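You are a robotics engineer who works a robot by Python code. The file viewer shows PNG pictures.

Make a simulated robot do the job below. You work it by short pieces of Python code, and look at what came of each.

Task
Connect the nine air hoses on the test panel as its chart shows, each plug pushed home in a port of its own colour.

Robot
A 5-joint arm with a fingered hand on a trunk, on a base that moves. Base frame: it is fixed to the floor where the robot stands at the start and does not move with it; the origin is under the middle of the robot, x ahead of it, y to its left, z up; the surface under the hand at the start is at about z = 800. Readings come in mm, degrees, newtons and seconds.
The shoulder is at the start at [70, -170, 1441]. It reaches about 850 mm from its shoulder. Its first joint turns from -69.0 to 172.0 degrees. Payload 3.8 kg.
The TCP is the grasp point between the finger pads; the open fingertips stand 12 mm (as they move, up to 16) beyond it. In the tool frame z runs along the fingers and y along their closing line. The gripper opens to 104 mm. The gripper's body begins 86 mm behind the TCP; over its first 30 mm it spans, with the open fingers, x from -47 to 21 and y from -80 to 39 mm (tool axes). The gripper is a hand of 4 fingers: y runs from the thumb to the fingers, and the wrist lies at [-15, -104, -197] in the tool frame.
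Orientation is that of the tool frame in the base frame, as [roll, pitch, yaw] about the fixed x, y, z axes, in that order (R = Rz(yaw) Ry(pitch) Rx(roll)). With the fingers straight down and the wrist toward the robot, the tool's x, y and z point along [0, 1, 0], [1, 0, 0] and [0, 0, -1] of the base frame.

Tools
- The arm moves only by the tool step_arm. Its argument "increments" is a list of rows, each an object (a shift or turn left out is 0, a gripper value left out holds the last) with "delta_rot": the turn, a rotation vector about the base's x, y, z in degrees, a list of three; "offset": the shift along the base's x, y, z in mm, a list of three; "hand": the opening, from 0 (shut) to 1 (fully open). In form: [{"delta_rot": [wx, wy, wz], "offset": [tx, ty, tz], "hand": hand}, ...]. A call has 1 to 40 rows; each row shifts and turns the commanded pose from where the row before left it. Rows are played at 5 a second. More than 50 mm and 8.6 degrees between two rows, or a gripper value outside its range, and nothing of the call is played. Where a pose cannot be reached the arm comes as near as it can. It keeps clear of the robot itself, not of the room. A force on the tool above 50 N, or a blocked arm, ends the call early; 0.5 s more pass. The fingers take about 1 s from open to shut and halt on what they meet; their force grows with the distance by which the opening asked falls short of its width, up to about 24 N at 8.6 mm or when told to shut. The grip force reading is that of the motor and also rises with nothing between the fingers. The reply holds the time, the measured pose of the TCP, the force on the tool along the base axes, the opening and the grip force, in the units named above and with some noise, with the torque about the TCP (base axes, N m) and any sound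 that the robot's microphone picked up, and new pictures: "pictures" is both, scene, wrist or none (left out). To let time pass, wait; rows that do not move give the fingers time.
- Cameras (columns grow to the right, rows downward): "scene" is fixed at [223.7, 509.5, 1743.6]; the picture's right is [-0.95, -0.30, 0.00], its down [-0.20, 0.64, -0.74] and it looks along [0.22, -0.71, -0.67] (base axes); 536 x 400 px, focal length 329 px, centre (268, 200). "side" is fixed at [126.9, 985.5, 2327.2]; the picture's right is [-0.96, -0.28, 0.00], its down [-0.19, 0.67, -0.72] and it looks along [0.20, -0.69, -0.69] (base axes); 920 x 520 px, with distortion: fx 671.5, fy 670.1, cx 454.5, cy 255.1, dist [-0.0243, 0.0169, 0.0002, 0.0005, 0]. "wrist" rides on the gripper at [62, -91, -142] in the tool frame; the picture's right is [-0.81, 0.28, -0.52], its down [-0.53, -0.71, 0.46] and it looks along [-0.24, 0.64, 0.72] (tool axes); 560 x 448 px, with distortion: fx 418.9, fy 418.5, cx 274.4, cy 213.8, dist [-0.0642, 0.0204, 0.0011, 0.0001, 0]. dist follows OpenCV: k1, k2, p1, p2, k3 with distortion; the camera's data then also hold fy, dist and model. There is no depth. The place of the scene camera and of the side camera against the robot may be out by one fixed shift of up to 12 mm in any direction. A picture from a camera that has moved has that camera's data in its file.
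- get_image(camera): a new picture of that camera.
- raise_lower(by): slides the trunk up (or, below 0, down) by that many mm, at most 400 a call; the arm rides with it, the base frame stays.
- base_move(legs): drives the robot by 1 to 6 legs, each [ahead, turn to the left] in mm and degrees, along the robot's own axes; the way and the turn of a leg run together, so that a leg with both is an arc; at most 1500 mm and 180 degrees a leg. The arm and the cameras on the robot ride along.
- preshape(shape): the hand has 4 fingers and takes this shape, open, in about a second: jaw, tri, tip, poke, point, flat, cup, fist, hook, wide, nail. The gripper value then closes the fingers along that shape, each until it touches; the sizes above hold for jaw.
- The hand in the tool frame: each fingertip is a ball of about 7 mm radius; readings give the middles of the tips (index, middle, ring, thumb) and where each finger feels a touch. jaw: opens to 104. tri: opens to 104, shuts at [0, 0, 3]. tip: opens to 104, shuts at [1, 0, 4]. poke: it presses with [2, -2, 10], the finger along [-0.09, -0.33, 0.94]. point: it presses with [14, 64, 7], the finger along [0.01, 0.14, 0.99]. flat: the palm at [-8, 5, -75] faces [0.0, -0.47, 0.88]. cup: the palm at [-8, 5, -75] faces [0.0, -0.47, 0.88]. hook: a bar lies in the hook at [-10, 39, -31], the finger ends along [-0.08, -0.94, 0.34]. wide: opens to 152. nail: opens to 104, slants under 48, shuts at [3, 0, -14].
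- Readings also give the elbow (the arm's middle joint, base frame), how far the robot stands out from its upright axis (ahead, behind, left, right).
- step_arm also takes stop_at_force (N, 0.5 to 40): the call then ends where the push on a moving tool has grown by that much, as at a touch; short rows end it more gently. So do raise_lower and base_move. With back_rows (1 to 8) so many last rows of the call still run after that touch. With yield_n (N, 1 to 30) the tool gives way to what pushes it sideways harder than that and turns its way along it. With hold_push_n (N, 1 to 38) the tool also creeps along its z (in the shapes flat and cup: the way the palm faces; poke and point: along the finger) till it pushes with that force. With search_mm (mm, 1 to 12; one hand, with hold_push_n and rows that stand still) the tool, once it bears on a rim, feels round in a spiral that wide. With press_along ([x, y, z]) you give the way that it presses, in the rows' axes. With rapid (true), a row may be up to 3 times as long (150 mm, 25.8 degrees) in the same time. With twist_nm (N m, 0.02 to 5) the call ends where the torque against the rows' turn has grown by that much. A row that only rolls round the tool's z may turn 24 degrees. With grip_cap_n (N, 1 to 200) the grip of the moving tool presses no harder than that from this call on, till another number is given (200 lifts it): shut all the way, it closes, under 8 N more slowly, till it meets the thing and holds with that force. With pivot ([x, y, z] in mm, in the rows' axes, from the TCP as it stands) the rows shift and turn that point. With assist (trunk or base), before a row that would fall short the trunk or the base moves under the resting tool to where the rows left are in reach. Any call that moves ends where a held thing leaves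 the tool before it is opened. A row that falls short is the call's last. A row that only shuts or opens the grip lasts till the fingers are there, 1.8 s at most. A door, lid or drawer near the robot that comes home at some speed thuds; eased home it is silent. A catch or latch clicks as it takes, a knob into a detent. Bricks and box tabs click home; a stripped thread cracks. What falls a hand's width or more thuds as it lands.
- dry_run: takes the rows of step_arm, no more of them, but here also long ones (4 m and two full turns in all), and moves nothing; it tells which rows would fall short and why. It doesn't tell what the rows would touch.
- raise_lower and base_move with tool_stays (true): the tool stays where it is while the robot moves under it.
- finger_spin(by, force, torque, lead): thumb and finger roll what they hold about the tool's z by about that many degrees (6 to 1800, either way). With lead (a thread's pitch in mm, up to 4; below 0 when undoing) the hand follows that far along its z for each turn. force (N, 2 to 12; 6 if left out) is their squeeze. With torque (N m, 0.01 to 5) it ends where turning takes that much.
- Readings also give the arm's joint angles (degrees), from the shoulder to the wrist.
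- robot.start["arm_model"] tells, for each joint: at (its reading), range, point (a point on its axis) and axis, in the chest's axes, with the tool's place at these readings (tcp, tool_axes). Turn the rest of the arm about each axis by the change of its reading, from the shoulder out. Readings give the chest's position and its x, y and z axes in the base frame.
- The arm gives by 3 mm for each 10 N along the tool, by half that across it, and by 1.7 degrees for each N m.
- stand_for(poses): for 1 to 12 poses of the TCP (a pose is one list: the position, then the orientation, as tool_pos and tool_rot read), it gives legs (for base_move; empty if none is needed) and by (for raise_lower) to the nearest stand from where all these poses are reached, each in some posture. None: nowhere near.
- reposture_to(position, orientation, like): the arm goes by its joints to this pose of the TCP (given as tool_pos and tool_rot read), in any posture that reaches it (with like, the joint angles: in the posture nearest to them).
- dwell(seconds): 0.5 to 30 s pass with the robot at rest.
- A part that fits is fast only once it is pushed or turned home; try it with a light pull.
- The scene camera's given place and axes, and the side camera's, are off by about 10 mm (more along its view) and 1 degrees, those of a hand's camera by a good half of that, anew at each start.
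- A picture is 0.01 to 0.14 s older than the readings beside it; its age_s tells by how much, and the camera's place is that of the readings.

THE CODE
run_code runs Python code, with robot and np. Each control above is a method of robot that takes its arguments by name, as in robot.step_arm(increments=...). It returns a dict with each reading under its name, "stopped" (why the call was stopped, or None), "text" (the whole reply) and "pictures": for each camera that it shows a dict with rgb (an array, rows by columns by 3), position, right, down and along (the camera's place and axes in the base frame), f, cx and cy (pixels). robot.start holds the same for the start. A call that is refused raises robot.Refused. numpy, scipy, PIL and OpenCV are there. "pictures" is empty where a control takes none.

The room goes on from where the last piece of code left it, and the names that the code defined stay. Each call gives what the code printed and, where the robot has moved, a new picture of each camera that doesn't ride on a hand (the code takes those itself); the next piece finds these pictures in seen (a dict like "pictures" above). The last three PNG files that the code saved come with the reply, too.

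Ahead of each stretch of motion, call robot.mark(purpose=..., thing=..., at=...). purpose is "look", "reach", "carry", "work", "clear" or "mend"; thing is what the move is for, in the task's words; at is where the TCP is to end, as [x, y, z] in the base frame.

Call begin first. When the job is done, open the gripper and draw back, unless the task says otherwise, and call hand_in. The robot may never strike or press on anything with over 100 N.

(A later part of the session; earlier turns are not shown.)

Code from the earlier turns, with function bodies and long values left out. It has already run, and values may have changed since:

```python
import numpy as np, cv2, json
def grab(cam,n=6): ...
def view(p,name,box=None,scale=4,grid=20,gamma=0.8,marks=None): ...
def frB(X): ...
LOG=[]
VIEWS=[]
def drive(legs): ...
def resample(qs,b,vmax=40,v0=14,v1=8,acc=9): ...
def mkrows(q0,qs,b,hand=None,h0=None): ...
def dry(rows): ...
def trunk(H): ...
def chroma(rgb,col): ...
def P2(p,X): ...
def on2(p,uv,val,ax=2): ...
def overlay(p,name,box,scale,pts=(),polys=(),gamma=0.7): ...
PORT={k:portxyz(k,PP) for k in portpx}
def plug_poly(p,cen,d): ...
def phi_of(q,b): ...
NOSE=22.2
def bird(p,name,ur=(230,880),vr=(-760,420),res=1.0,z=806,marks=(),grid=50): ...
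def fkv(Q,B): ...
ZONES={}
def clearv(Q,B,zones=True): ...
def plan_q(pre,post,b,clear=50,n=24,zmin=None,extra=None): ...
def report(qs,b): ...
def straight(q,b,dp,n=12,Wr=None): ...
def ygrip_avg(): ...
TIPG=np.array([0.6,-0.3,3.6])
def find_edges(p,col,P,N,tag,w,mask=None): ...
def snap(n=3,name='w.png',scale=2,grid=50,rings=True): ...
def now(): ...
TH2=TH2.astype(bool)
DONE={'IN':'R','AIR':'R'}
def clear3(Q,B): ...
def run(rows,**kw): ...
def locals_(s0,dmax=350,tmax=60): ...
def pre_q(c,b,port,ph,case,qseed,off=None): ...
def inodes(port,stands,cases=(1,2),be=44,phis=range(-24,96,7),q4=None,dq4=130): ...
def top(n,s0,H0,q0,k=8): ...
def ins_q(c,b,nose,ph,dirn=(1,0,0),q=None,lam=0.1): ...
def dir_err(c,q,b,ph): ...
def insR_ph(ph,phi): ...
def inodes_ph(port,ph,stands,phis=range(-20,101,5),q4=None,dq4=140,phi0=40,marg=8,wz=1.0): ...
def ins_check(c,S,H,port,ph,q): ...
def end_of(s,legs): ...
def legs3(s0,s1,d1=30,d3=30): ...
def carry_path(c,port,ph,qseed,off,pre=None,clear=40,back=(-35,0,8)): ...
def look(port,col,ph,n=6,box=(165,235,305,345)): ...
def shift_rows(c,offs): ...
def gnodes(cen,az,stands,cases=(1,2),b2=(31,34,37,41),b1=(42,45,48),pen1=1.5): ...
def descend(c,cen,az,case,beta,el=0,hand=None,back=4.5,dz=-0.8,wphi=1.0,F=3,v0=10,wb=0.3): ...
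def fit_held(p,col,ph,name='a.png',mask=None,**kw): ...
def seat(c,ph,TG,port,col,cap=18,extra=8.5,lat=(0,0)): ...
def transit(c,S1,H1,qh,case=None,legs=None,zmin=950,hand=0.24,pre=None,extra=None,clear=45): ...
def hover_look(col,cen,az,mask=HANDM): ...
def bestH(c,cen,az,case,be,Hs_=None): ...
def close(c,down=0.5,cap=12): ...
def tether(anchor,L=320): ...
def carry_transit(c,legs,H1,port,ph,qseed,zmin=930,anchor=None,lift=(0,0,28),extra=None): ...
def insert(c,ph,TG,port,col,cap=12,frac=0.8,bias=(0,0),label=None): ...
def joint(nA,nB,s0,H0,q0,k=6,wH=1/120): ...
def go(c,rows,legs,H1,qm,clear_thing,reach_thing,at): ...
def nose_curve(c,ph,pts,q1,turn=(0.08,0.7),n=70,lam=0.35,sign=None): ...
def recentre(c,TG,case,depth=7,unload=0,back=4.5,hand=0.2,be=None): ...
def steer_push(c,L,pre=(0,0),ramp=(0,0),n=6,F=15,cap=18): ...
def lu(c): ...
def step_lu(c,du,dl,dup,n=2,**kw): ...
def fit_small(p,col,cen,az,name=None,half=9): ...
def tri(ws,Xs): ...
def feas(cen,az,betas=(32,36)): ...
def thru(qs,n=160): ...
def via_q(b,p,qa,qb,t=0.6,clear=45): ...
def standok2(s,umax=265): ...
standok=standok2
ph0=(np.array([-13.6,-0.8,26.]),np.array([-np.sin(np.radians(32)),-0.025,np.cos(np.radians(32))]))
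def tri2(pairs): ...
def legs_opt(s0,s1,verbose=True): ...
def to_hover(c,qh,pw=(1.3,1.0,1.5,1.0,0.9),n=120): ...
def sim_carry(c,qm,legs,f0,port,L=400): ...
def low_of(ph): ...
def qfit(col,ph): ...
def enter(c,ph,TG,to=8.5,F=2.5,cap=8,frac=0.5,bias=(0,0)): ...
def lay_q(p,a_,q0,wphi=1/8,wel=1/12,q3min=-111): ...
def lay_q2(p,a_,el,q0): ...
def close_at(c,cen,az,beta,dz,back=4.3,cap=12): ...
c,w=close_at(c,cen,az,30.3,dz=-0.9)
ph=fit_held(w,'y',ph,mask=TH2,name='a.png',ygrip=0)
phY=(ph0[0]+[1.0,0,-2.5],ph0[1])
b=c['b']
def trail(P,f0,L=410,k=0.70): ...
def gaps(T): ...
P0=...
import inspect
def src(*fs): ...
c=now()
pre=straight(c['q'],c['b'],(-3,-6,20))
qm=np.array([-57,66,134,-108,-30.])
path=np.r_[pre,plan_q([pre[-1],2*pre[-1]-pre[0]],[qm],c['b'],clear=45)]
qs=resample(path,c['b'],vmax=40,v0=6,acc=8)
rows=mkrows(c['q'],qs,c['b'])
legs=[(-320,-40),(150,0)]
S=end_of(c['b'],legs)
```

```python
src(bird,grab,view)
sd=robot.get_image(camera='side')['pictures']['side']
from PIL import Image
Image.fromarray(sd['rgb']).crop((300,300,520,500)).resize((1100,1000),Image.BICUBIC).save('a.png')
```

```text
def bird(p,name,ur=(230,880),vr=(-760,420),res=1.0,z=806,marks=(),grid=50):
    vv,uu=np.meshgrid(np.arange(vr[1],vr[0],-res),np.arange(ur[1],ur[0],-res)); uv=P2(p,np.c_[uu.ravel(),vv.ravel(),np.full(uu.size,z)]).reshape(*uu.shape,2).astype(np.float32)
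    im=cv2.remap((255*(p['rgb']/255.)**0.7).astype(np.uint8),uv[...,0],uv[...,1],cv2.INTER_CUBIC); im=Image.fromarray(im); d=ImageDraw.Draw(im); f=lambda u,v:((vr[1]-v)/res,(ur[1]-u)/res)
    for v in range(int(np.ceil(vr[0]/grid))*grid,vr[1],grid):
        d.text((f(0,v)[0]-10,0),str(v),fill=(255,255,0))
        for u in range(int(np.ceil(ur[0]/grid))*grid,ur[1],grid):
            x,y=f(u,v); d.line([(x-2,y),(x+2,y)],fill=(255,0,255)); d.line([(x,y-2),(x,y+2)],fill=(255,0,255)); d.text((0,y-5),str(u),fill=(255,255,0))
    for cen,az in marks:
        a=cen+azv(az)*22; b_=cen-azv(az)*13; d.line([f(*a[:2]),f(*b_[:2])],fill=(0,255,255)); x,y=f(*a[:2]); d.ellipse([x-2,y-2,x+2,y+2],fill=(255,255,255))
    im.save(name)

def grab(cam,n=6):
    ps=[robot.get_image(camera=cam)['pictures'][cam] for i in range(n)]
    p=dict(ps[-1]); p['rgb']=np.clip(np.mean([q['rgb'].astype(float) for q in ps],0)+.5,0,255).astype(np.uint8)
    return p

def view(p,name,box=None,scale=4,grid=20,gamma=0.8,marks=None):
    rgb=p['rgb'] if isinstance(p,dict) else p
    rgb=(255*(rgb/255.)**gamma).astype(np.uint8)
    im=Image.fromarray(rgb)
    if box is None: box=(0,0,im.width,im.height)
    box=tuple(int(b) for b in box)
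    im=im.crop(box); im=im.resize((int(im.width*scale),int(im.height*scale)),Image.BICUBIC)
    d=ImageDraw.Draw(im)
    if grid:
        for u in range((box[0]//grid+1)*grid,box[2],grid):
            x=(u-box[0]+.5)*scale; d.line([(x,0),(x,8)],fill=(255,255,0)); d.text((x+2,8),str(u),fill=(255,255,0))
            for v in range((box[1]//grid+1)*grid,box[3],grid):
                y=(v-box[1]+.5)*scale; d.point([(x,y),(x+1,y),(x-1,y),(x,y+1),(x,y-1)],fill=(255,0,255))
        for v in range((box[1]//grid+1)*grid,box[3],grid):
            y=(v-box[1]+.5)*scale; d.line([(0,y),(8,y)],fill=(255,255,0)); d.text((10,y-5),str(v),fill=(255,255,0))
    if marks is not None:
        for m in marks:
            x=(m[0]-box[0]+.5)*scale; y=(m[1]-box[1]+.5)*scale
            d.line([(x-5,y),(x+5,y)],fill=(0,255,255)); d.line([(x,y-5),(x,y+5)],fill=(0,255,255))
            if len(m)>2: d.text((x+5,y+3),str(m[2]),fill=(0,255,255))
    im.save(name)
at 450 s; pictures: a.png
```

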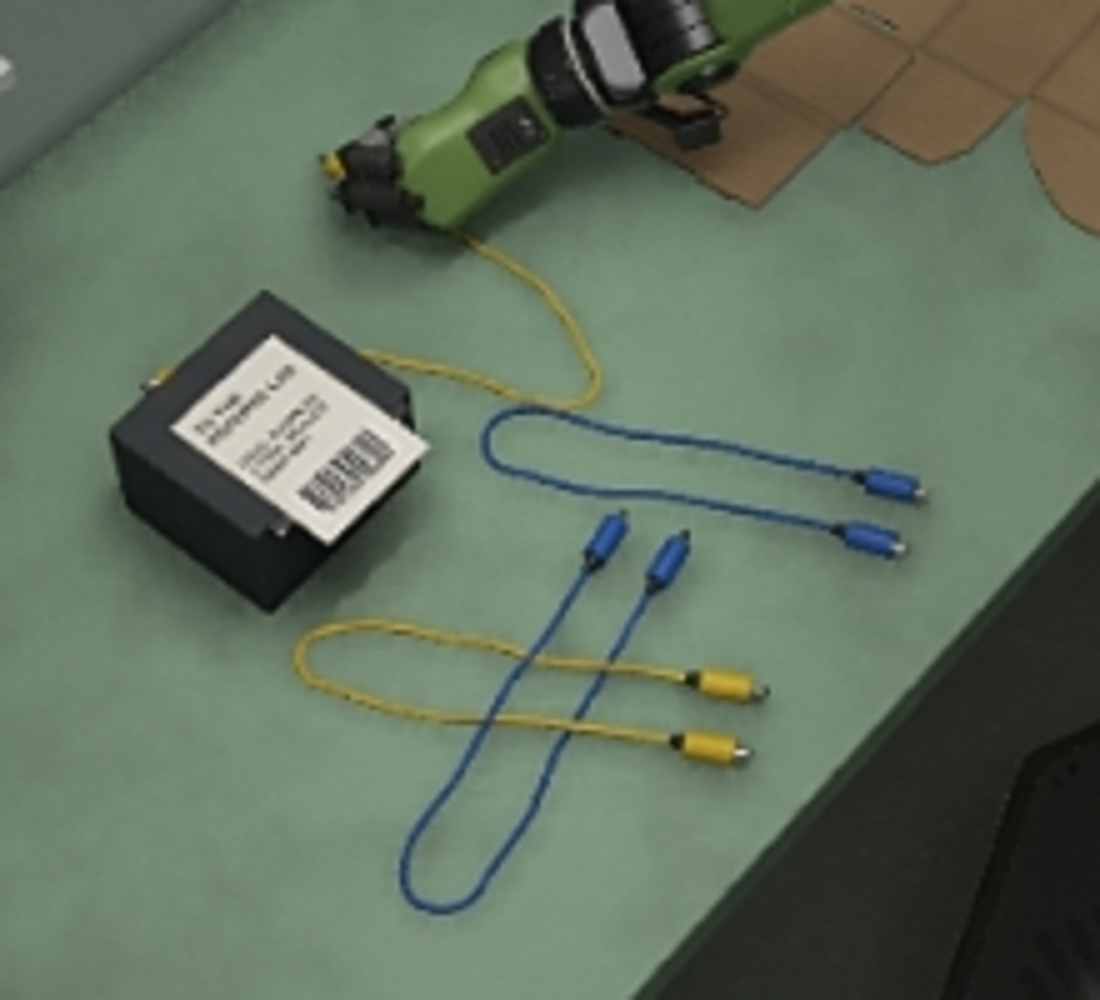

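```python
robot.mark(purpose='carry',thing='yellow hose plug to valve B DOWN port',at=list(frB(PORT['By']+[-60,10,5])))
r=run(rows,grip_cap_n=12)
w,ph=qfit('yellow',phY); print(ph,low_of(ph))
if low_of(ph)<0.8:
    drive(legs); w,ph=qfit('yellow',ph); print(ph,low_of(ph))
view(w,'a.png',scale=1.6,grid=0); c=now(); print(c['b'],c['q'],c['pt'])
```

```text
t 454.4 stopped: None | p [ 610.4 -163.1 1086.3] q [ -56.6   65.4  133.6 -108.2  -30.6] b [  91.5  -47.4   64.8 1434.8] | F [ 0.1 -0.4  0.1] w 3.8 g 5.3 | fk err [ 1.4  0.4 -0.5] [0. 0. 0.]
    {'touch': [[0.6, 8.8, 5.1], None, None, [0.9, -6.4, 3.8]], "joints allow a turn about the tool's z of": [0.0, 0.0]}
Traceback (most recent call last):
  File "code300", line 3, in <module>
    w,ph=qfit('yellow',phY); print(ph,low_of(ph))
         ~~~~^^^^^^^^^^^^^^
  File "code264", line 4, in qfit
    w=snap(n=1,name=None,rings=False); ph=fit_held(w,col,ph,mask=TH2,name=None,ygrip=-0.5); return w,ph
                                          ~~~~~~~~^^^^^^^^^^^^^^^^^^^^^^^^^^^^^^^^^^^^^^^^
  File "code151", line 5, in fit_held
    return _fh(p,col,ph,name=name,mask=(TH1 if case==1 else TH2) if mask is None else mask,**kw)
TypeError: 'NoneType' object is not subscriptable
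at 454 s; pictures: scene, side
```

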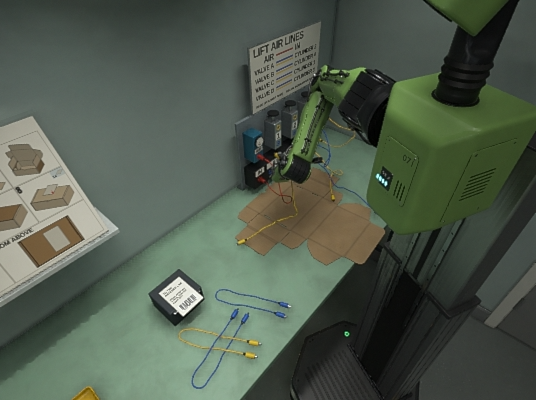

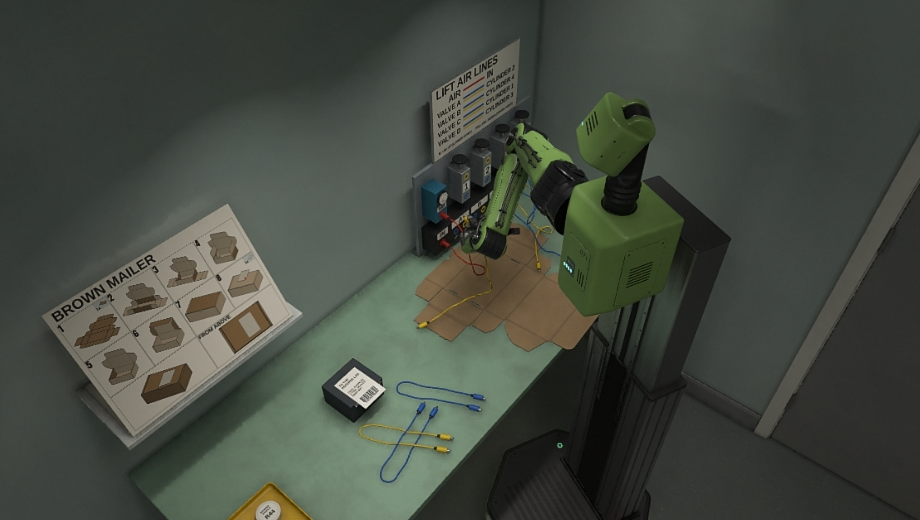

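```python
w=snap(n=4,name=None,rings=False); view(w,'a.png',scale=2,grid=0)
sd=grab('side'); view(sd,'b.png',box=(390,170,590,370),scale=5,grid=0)
sc=grab('scene'); view(sc,'c.png',box=(220,120,360,260),scale=7,grid=0)
print(LOG[-2]['text'][-900:]); print(LOG[-1]['text'])
```

```text
Traceback (most recent call last):
  File "code301", line 4, in <module>
    print(LOG[-2]['text'][-900:]); print(LOG[-1]['text'])
          ~~~~~~~^^^^^^^^
KeyError: 'text'
at 456 s; pictures: a.png, b.png, c.png
```

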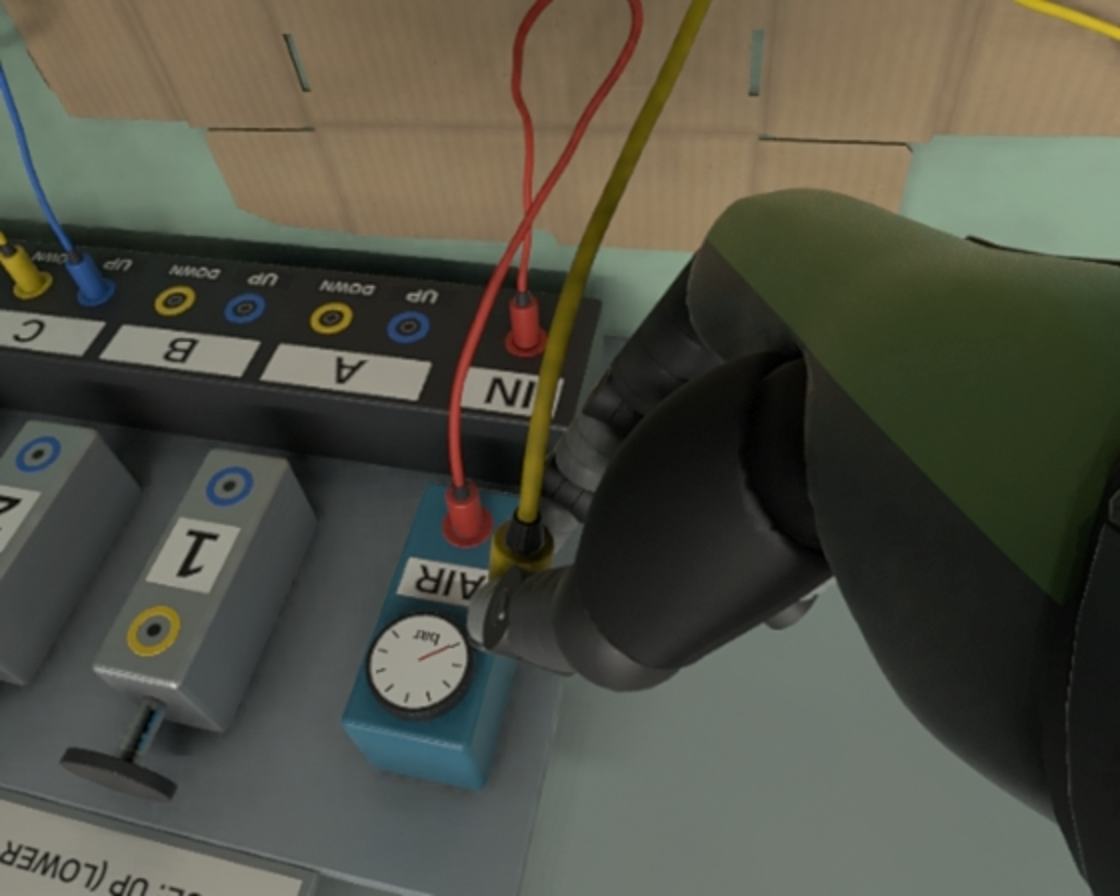

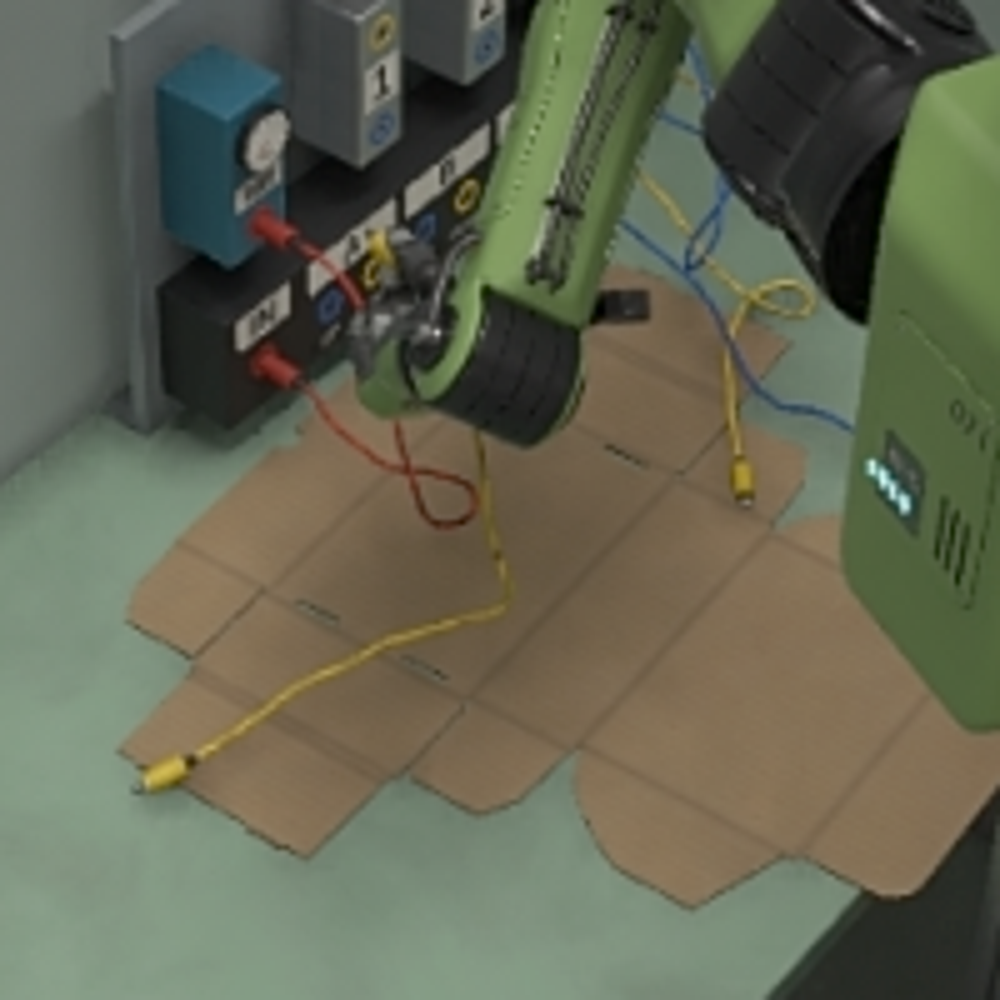

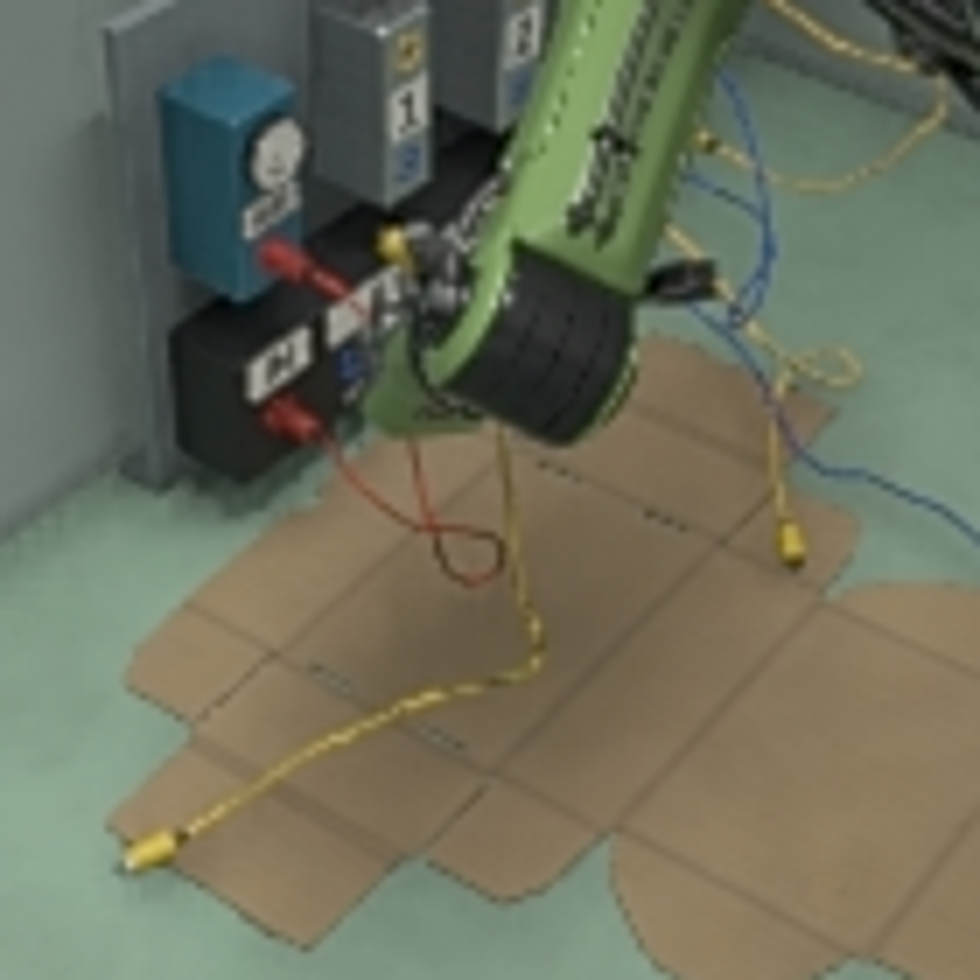

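```python
print([(r_['time_s'],r_['gripper_width'],r_['grasp_force']) for r_ in LOG[-60:] if r_['gripper_width']<13])
import traceback
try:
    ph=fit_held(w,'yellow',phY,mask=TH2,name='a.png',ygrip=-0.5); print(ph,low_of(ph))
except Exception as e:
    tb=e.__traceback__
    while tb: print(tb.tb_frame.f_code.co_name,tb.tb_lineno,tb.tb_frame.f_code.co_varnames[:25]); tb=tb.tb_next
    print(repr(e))
```

```text
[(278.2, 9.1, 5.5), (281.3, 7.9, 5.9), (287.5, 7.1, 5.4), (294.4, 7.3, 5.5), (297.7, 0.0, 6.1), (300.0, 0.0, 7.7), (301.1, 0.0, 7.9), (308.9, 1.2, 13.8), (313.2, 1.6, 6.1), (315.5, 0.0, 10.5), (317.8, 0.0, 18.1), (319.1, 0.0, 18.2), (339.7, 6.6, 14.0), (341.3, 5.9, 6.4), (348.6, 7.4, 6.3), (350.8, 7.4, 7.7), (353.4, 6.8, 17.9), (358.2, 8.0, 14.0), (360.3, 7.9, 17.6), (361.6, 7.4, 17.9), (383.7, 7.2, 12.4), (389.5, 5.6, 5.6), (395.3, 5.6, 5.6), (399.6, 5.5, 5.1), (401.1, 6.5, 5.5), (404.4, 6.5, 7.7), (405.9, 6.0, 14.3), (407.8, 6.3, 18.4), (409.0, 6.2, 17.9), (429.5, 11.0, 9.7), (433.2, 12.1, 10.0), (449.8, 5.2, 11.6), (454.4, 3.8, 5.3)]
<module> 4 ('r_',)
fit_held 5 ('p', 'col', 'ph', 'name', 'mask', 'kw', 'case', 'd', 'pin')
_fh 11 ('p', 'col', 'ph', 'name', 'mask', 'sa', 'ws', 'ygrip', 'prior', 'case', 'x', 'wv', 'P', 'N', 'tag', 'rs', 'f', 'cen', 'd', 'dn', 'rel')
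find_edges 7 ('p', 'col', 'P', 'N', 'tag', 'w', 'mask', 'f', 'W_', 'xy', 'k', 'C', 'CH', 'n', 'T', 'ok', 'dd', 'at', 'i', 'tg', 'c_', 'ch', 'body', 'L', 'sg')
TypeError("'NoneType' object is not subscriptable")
at 456 s; pictures: none, as the robot has not moved
```

```python
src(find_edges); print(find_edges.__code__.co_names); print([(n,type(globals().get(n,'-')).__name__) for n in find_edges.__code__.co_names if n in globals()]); print(type(TH2))
try:
    ph=fit_held(w,'yellow',phY,mask=TH2,name='a.png',ygrip=-0.5)
except Exception as e:
    tb=e.__traceback__
    while tb.tb_next: tb=tb.tb_next
    print({k:(type(v).__name__) for k,v in tb.tb_frame.f_locals.items()})
```

```text
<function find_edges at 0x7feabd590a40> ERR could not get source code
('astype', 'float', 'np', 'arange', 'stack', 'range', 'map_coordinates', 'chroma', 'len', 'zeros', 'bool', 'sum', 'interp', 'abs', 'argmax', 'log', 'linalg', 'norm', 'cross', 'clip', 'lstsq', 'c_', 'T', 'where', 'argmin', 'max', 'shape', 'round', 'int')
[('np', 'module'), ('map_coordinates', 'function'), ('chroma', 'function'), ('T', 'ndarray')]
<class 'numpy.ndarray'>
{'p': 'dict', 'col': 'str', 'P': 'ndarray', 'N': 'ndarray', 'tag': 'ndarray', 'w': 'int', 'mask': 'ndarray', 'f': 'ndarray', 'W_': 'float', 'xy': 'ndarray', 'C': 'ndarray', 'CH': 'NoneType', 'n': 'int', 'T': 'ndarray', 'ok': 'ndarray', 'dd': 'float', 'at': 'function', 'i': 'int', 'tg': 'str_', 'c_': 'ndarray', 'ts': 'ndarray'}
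at 456 s; pictures: none, as the robot has not moved
```

```python
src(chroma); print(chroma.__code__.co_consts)
ph=fit_held(w,'y',phY,mask=TH2,name='a.png',ygrip=-0.5); print(ph,low_of(ph)); c=now(); print(phi_of(c['q'],c['b']))
overlay(w,'a.png',(200,215,320,345),7,pts=[],polys=[plug_poly(w,c['pt']+c['Rt']@ph[0]-NOSE*c['Rt']@ph[1],c['Rt']@ph[1])])
```

```text
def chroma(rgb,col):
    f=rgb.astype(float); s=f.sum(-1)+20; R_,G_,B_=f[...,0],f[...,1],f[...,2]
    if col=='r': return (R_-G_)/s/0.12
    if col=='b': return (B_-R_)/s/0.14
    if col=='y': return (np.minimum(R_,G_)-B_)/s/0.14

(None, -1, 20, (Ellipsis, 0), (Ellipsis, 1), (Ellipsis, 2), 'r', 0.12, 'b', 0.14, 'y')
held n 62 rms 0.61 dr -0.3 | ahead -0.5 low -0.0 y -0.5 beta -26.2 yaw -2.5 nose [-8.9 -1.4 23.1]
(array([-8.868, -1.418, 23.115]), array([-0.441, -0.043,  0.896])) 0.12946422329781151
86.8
at 456 s; pictures: a.png
```

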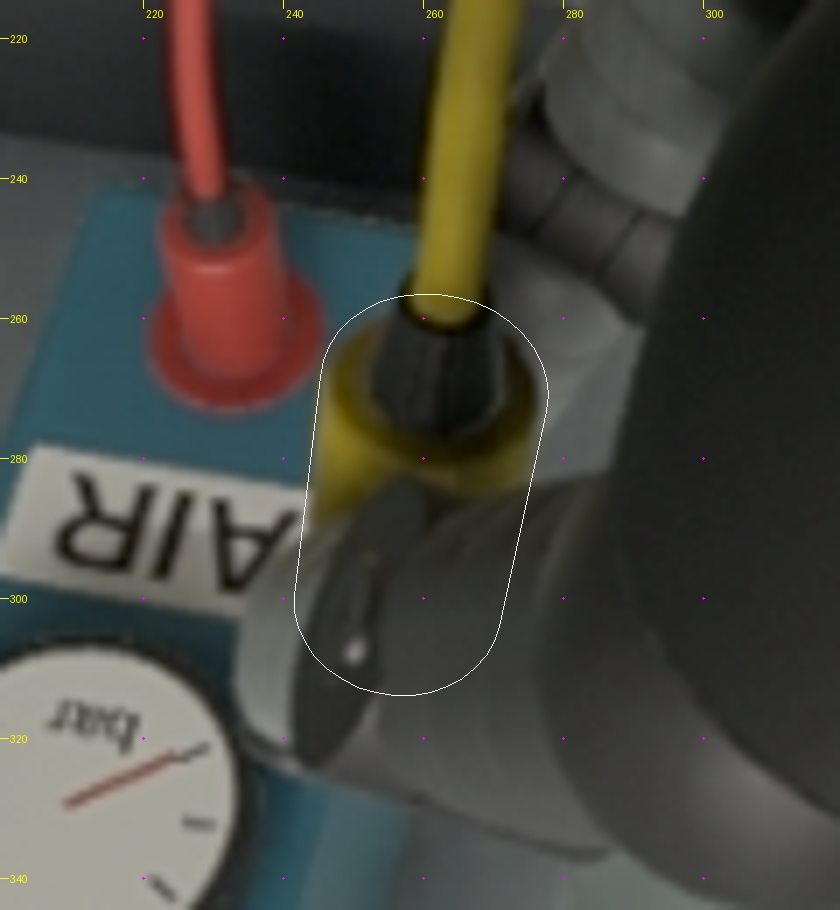

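```python
vs=[v for v in VIEWS if 'r' in v and 380<v['r']['time_s']<402 or v is w]
print([(v['r']['time_s'],v['r']['gripper_width'],v['r']['fingertips'][0],v['r']['fingertips'][3]) for v in vs])
ims=[Image.fromarray((255*(v['rgb']/255.)**0.6).astype(np.uint8)).crop((215,235,315,345)).resize((400,440),Image.BICUBIC) for v in vs[-6:]]
W=Image.new('RGB',(1200,880))
for i,im in enumerate(ims): W.paste(im,(400*(i%3),440*(i//3)))
W.save('a.png'); print(TIPG)
```

```text
[(382.2, 22.9, [0.4, 18.4, 4.3], [-0.5, -18.9, 3.0]), (383.7, 7.2, [1.5, 11.8, 4.2], [-0.5, -10.9, 3.0]), (389.5, 5.6, [1.3, 10.8, 4.8], [-0.1, -12.2, 3.4]), (395.3, 5.6, [1.3, 10.8, 4.8], [-0.1, -12.2, 3.4]), (395.3, 5.6, [1.3, 10.8, 4.8], [-0.1, -12.2, 3.4]), (401.1, 6.5, [2.0, 10.4, 4.7], [0.1, -12.9, 3.1]), (454.4, 3.8, [1.0, 12.1, 5.2], [2.7, -10.3, 3.0])]
[ 0.6 -0.3  3.6]
at 456 s; pictures: a.png
```

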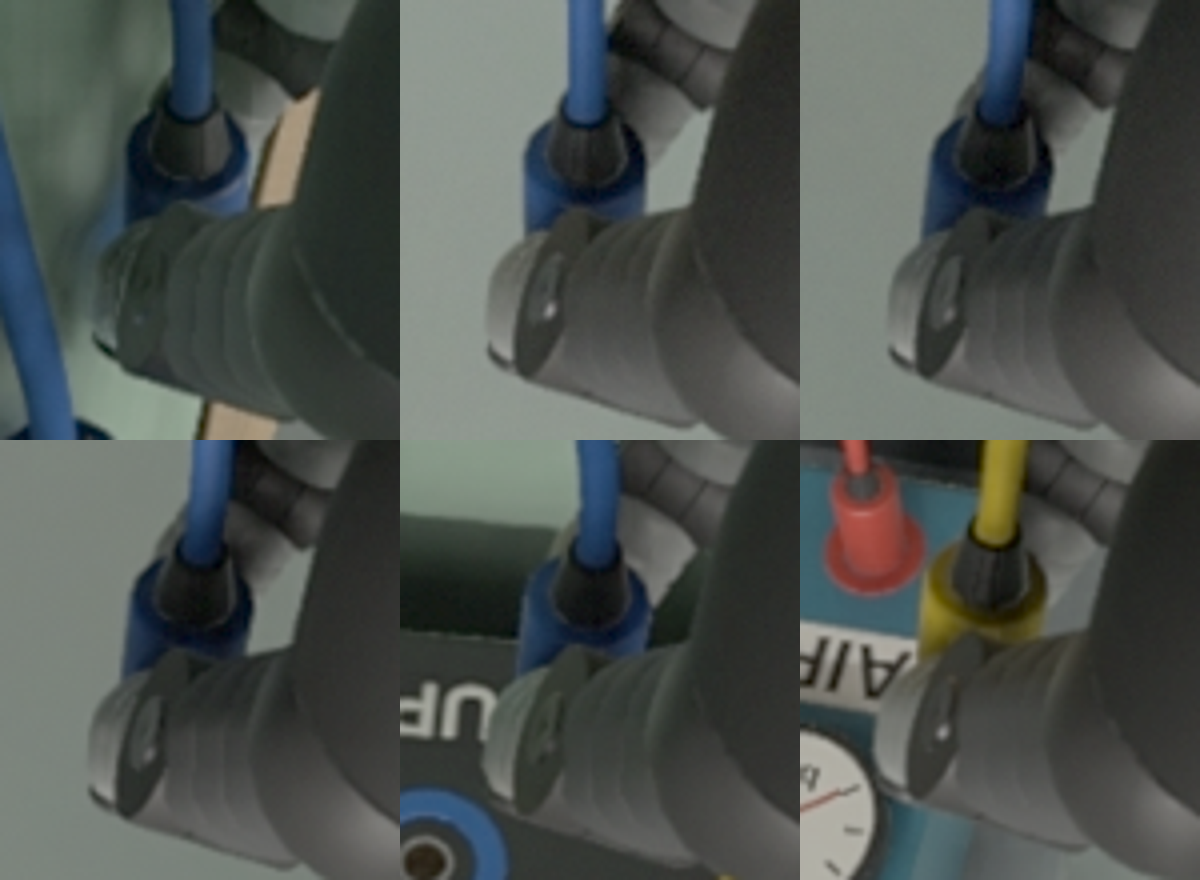

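```python
def appr_high(b,q,c,port,ph,H,seed,off=(-42,16,3),via=(-95,42,22),clear=40,verbose=True):
    """arm path (trunk as is) that ends, once the trunk is at H, with the nose at port+off"""
    b1=np.r_[b[:3],H]; q0,e=ins_q(c,b1,PORT[port],ph,q=seed); q1,e1=ins_q(c,b1,PORT[port]+off,ph,q=q0,lam=0.3); q2,e2=ins_q(c,b1,PORT[port]+via,ph,q=q1,lam=0.3)
    path=plan_q([q],[q2,q1],b,clear=clear); qs=resample(path,b,vmax=42,v0=10,v1=6,acc=9)
    if verbose: report(qs,b); print('q1',q1.round(),'phi',phi_of(q1,b1),'e',round(e,2),round(e1,2),round(e2,2),'clear at H',[float(x[0].round()) for x in clear3(q1,b1)])
    return qs
S=end_of(c['b'],legs); bS=np.r_[S,c['b'][3]]
Bs,P,T,a_=sim_carry(c,c['q'],legs,(585,25),'By'); print(P[::3].round().astype(int).tolist(),T[-1].round(),a_,gaps(T)); print(clearv(np.tile(c['q'],(len(Bs),1)),Bs)[0].round())
qs=appr_high(bS,c['q'],c,'By',ph,1385,[16,30,50,-30,-120])
Pp=fkv(qs,bS)[0]; T2,a2=trail(np.r_[Pp,[Pp[-1]-[0,0,50]],[PORT['By']-[15,0,0]]],T[-1]); print(T2[-1].round(),a2,gaps(T2))
print([phi_of(q,bS) for q in qs[::2]])
```

```text
[[609, -164, 1087], [533, -334, 1087], [427, -488, 1087], [293, -618, 1087], [191, -690, 1087], [228, -673, 1087], [265, -656, 1087], [302, -638, 1087]] [ 343. -539.] 44.944659895672764 {'printer': 264, 'red': 65, 'Y1': 30, 'B1': 94}
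[ 99. 102. 127. 160. 188. 166. 167. 192. 185. 154. 125. 101. 101. 106. 112. 118. 123. 129. 135. 141. 146. 152. 158. 164.]
rows 16 env [165 168 174 173 140 107  76  51  44  44  51  53  57  56  47  44] self 159.0
  path [[334, -624, 1082], [369, -609, 1061], [430, -581, 1033], [496, -550, 1005], [559, -515, 978], [619, -472, 954], [672, -431, 935], [698, -421, 927]] [ 701. -422.  925.]
q1 [   8.   26.   71.  -43. -116.] phi 69.3 e 0.0 0.03 0.05 clear at H [43.0, 59.0, 166.0, 159.0]
[ 368. -532.] -166.53649219313962 {'printer': 861, 'red': 383, 'Y1': 194, 'B1': 112}
[89.8, 85.0, 77.9, 72.2, 68.7, 67.4, 68.0, 69.1]
at 456 s; pictures: none, as the robot has not moved
```

```python
drive(legs); w,ph=qfit('y',ph); print(low_of(ph)); c=now()
if low_of(ph)<2:
    qs=appr_high(c['b'],c['q'],c,'By',ph,1385,[16,30,50,-30,-120]); run(mkrows(c['q'],qs,c['b'])); trunk(1385)
    c,w,ph,TG=look('By','y',ph,n=4); print(low_of(ph))
view(w,'b.png',scale=1.6,grid=0)
```

```text
t 459.4 stopped: None | p [ 328.3 -626.6 1084.4] q [ -56.7   65.5  133.6 -108.2  -30.4] b [   4.2 -206.5   25.  1432.6] | F [ 0.1 -0.1  0.2] w 4.8 g 5.3 | fk err [ 1.3  1.  -0.4] [ 0.  -0.2 -0. ]
    {'touch': [[1.1, 7.4, 5.2], None, None, [0.2, -5.7, 4.8]]}
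held n 67 rms 0.57 dr -0.3 | ahead 0.1 low -0.9 y -0.5 beta -26.2 yaw -2.2 nose [-9.9 -1.3 23.3]
-0.7208562159825137
rows 16 env [164 167 173 174 140 107  76  51  43  42  49  49  53  57  48  44] self 160.0
  path [[334, -625, 1080], [369, -609, 1059], [430, -582, 1030], [495, -551, 1002], [559, -516, 975], [619, -474, 950], [671, -432, 931], [697, -422, 923]] [ 700. -424.  922.]
q1 [   8.   26.   71.  -42. -116.] phi 69.2 e 0.0 0.03 0.05 clear at H [42.0, 56.0, 167.0, 160.0]
t 463.4 stopped: None | p [ 702.3 -422.9  922.4] q [   7.9   26.    70.7  -42.  -115.8] b [   6.1 -204.5   25.  1431.9] | F [-0.6 -0.2 -0.2] w 4.7 g 5.8 | fk err [ 0.1 -1.6  1.3] [ 0.   0.1 -0.1]
    {'touch': [[1.9, 8.7, 5.4], None, None, [-0.2, -5.6, 3.4]], "joints allow a turn about the tool's z of": [0.0, 0.0]}
t 464.6 stopped: None | p [ 700.9 -422.2  876.6] q [   7.8   26.    70.6  -41.9 -115.7] b [   5.1 -204.9   25.  1388.2] | F [-0.2  0.   0.6] w 4.7 g 5.4 | fk err [0.6 0.1 0.5] [-0.  -0.  -0.1]
    {'touch': [[1.8, 8.2, 5.0], None, None, [0.5, -4.9, 4.8]]}
rings ['Ay', 'By', 'Cb', 'Cy'] [ 2.03 -0.06 -0.36  0.15 -0.01 -0.02] max res 0.2
held n 70 rms 0.44 dr 0.1 | ahead 4.3 low 0.4 y 1.5 beta -26.6 yaw -2.3 nose [-10.9   0.4  27.6]
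TG [-0.1  0.   0. ] nose-port [-36.   15.9   2.1] dir [0.4 0.1] rear [-71.2  15.7   2.1]
0.4982657468303754
at 465 s; pictures: scene, side, a.png, b.png
```

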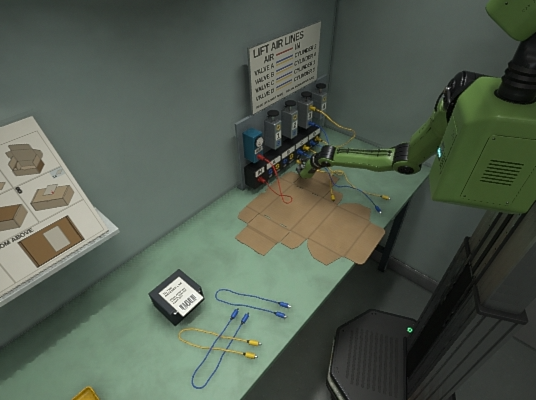

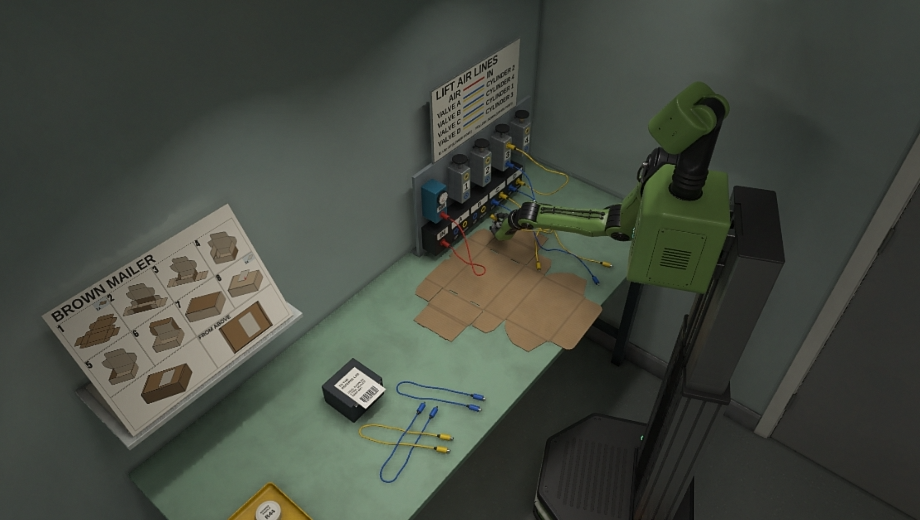

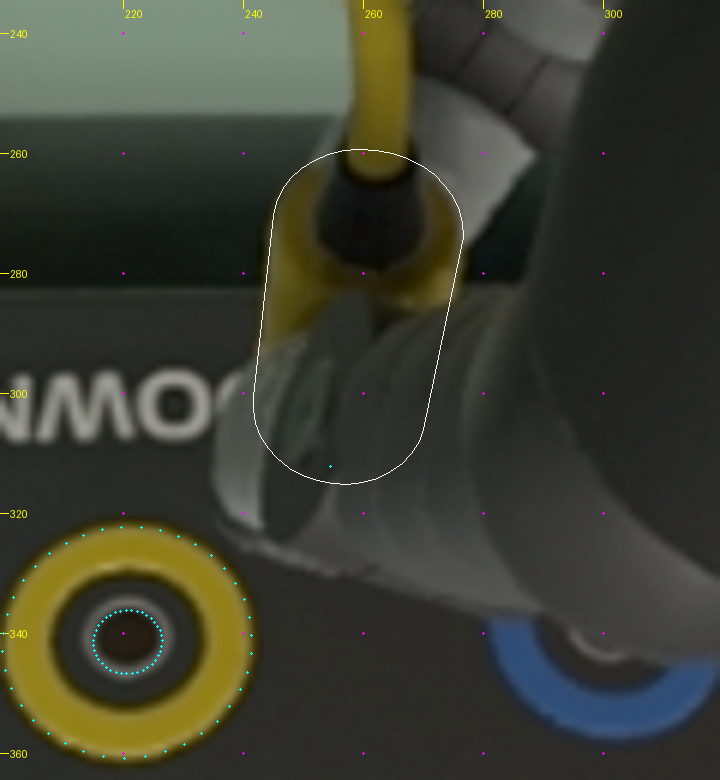

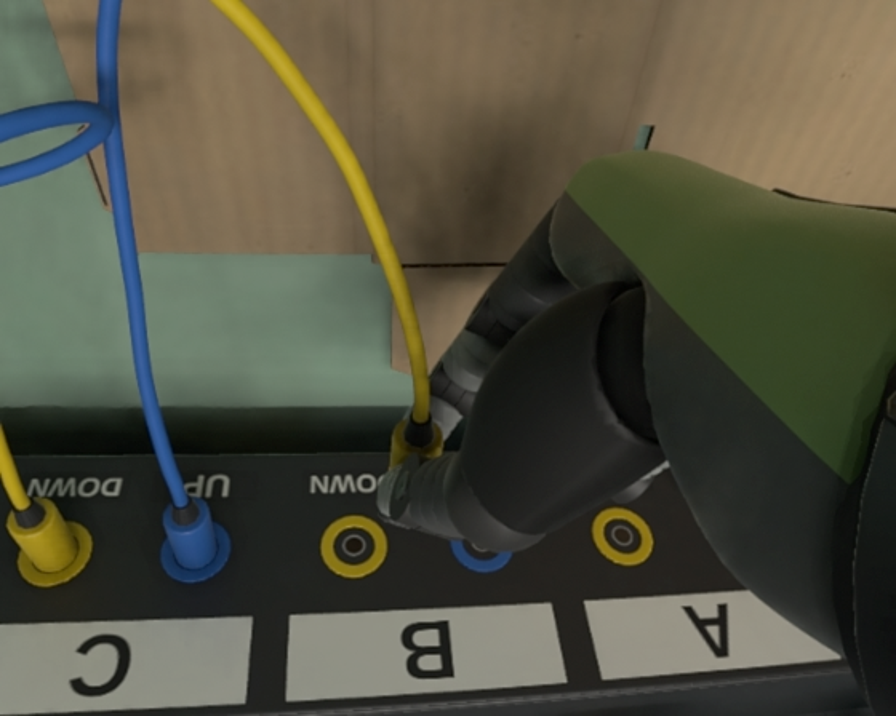

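```python
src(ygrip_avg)
for r_ in LOG[-34:]:
    if r_['gripper_width']<9 and r_['touch'] and r_['touch'][0] and r_['touch'][3]:
        print(r_['time_s'],r_['gripper_width'],'tips mid',((np.array(r_['fingertips'][0])+r_['fingertips'][3])/2).round(1),'touch mid',((np.array(r_['touch'][0])+r_['touch'][3])/2).round(1),round(r_['touch'][0][1]-r_['touch'][3][1],1))
for yg in(-0.5,0.5,1.5):
    p_=fit_held(w,'y',ph,mask=TH2,name=None,ygrip=yg); print((c['pt']+c['Rt']@p_[0]-TG).round(1))
```

```text
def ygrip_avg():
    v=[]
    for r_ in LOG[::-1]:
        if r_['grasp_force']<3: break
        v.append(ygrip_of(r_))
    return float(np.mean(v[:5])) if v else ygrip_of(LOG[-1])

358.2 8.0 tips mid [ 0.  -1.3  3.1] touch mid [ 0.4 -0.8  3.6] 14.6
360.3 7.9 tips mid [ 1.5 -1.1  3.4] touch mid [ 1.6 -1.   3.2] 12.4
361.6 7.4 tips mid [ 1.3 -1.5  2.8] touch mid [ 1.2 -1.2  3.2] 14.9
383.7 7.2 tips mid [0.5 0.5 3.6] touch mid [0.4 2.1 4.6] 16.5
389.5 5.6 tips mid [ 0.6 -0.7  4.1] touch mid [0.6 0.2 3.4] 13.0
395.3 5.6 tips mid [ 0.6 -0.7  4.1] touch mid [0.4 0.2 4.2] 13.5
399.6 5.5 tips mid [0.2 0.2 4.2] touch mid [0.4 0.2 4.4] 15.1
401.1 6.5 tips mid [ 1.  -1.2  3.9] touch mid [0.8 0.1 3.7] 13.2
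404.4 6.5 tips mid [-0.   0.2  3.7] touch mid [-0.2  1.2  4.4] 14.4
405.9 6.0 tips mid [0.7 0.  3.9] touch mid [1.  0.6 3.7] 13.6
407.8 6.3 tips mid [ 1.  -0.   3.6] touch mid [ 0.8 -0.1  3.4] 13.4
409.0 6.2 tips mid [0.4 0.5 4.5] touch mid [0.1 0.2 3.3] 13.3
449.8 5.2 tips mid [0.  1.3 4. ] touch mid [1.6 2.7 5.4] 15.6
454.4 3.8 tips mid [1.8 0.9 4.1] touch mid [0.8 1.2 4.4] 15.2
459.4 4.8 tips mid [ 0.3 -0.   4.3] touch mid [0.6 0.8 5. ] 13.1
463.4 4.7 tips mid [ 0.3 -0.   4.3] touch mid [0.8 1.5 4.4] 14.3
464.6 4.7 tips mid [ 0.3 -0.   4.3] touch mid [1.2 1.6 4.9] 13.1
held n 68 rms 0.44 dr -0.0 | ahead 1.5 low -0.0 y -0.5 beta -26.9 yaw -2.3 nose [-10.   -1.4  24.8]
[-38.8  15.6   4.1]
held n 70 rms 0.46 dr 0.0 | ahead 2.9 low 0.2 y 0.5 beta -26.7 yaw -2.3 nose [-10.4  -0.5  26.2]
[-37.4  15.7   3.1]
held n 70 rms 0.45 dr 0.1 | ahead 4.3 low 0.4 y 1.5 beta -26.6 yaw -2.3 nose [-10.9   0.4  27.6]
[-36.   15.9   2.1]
at 465 s; pictures: none, as the robot has not moved
```

```python
ph=fit_held(w,'y',ph,mask=TH2,name=None,ygrip=0.7)
c,w,ph,TG,ok=insert(c,ph,TG,'By','y',cap=12,label='yellow plug into valve B DOWN port'); print(ok)
```

```text
held n 70 rms 0.45 dr 0.0 | ahead 3.2 low 0.2 y 0.7 beta -26.7 yaw -2.3 nose [-10.5  -0.3  26.5]
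end q [  18.   26.   54.  -36. -121.] dir [0.1 0. ]
t 467.9 stopped: stopped in row 13: the force on the tool changed by as much as was asked; the commanded pose now lies on the row's line, as far along as the tool got | p [ 742.5 -437.6  871.8] q [  17.    25.9   56.   -36.6 -120.7] b [   5.1 -204.9   25.  1388.3] | F [ 0.3 -0.2 -0.7] w 4.7 g 8.4 | fk err [ 1.5  0.4 -1. ] [ 0.1 -0.   0. ]
    {'touch': [[0.8, 7.6, 4.3], None, None, [0.8, -6.7, 3.8]], "joints allow a turn about the tool's z of": [0.0, 0.0], 'stopped in row 13': "the force on the tool changed by as much as was asked; the commanded pose now lies on the row's line, as far along as the tool got"}
rings ['Cb', 'Cy'] [ 0.87 -0.26 -0.47  0.04  0.   -0.  ] max res 0.2
held n 69 rms 0.5 dr -0.0 | ahead 3.2 low 0.5 y 1.2 beta -25.9 yaw -1.9 nose [-10.    0.4  26.7]
TG [-0.1  0.1  0.1] nose-port [ 2.6 -0.3 -2.1] dir [-0.5 -0.8] rear [-32.6   0.   -1.6]
t 470.1 stopped: None | p [ 750.9 -439.1  872.1] q [  19.9   25.6   51.5  -35.  -122.6] b [   4.  -204.3   25.  1387.3] | F [-11.9   1.   -0.8] w 4.7 g 17.6 | fk err [ 0.5 -1.1  1.4] [ 0.2 -0.1  0. ]
    {'touch': [[1.5, 8.3, 5.3], None, None, [2.3, -4.6, 3.0]], "joints allow a turn about the tool's z of": [0.0, 0.0], 'heard': 'snap'}
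rings ['Cb', 'Cy'] [ 1.62  0.16  0.28  0.03 -0.06  0.03] max res 0.1
held n 64 rms 0.35 dr -0.0 | ahead 0.3 low 0.7 y 1.3 beta -26.4 yaw -2.1 nose [-8.7  0.4 24.2]
SNAP nose [ 9.4 -0.2 -1.7]
t 471.4 stopped: None | p [ 748.9 -438.6  872.8] q [  18.5   25.8   54.   -35.7 -121.9] b [   6.  -205.    25.  1387.3] | F [ 2.4 -1.5 -2. ] w 4.9 g 17.7 | fk err [-0.1 -1.1 -1. ] [0.1 0.1 0.1]
    {'mean force': [2.08, -2.78, -2.25], 'touch': [[1.3, 8.6, 5.2], None, None, [1.3, -5.0, 3.3]], "joints allow a turn about the tool's z of": [0.0, 0.0]}
rings ['Cb', 'Cy'] [ 1.45  0.43 -0.26  0.07 -0.02  0.04] max res 0.2
held n 62 rms 0.38 dr -0.0 | ahead 2.1 low 0.8 y 1.5 beta -24.5 yaw -2.1 nose [-8.6  0.6 26.2]
PULL [ 3.  -1.7 -2.2] nose [ 9.5 -0.3 -1.4]
True
at 471 s; pictures: scene, side, a.png
```

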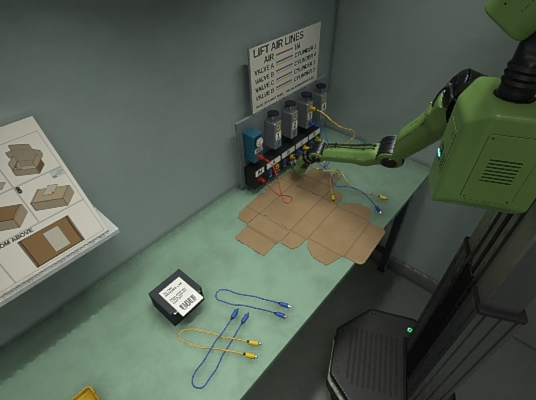

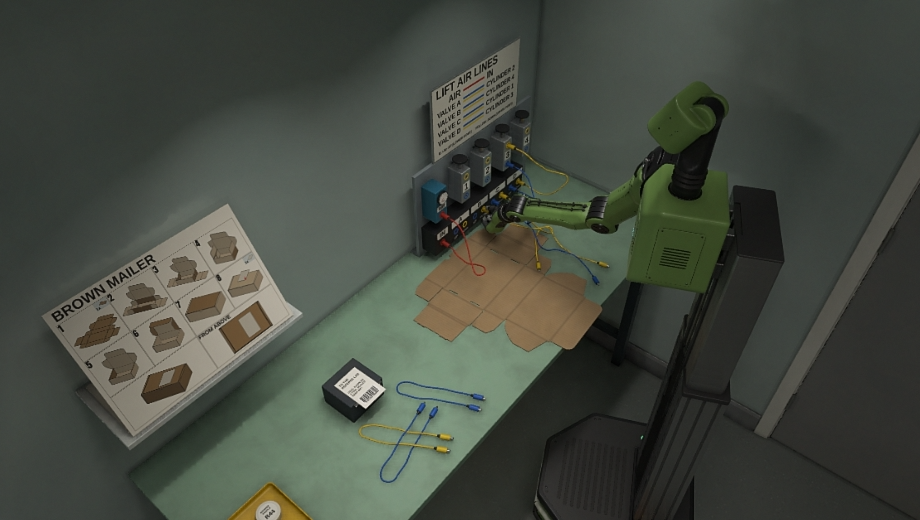

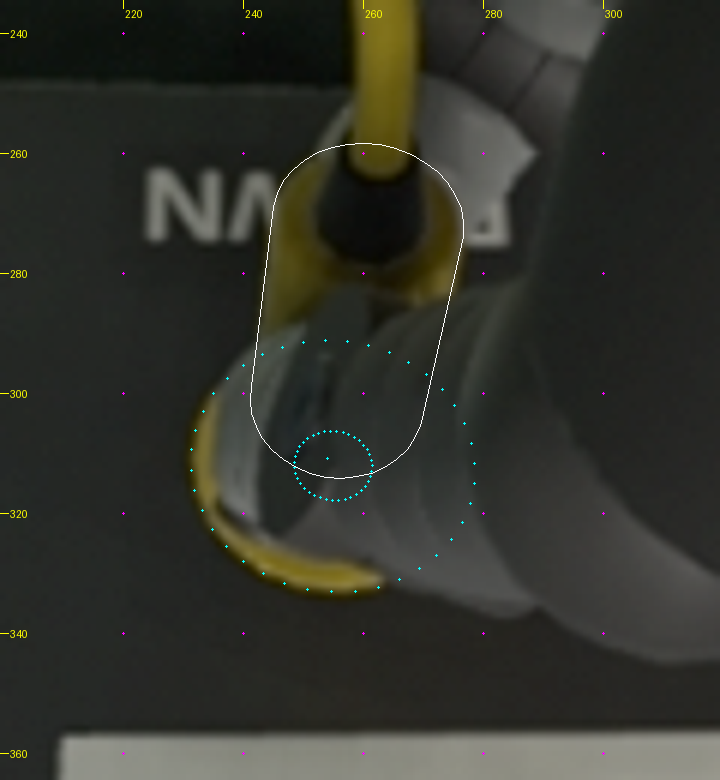

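```python
DONE.append('By') if isinstance(DONE,list) else DONE.add('By')
sd=grab('side',8); sc=grab('scene',8)
view(sd,'a.png',box=(480,120,630,300),scale=6,grid=10); view(sc,'b.png',box=(295,90,405,225),scale=8,grid=10)
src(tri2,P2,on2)
```

```text
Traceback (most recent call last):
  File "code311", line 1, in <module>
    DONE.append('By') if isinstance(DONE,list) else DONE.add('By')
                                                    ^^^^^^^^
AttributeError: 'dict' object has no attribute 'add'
at 471 s; pictures: none, as the robot has not moved
```

```python
print(DONE); DONE['By']='Y2'
sd=grab('side',8); sc=grab('scene',8)
view(sd,'a.png',box=(480,120,630,300),scale=6,grid=10); view(sc,'b.png',box=(295,90,405,225),scale=8,grid=10)
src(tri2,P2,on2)
```

```text
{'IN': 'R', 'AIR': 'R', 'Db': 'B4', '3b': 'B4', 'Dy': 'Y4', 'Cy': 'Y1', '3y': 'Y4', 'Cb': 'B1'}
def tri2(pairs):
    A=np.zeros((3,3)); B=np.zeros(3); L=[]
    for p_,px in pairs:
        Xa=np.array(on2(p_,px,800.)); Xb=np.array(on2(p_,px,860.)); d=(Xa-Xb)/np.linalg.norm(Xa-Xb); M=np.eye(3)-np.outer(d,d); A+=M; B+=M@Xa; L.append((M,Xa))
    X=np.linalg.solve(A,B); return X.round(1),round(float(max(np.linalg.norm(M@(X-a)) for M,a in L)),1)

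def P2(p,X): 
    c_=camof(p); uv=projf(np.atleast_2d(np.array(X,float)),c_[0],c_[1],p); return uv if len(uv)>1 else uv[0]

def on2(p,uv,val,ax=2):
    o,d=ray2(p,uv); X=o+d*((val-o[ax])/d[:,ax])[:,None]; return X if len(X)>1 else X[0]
at 471 s; pictures: a.png, b.png
```

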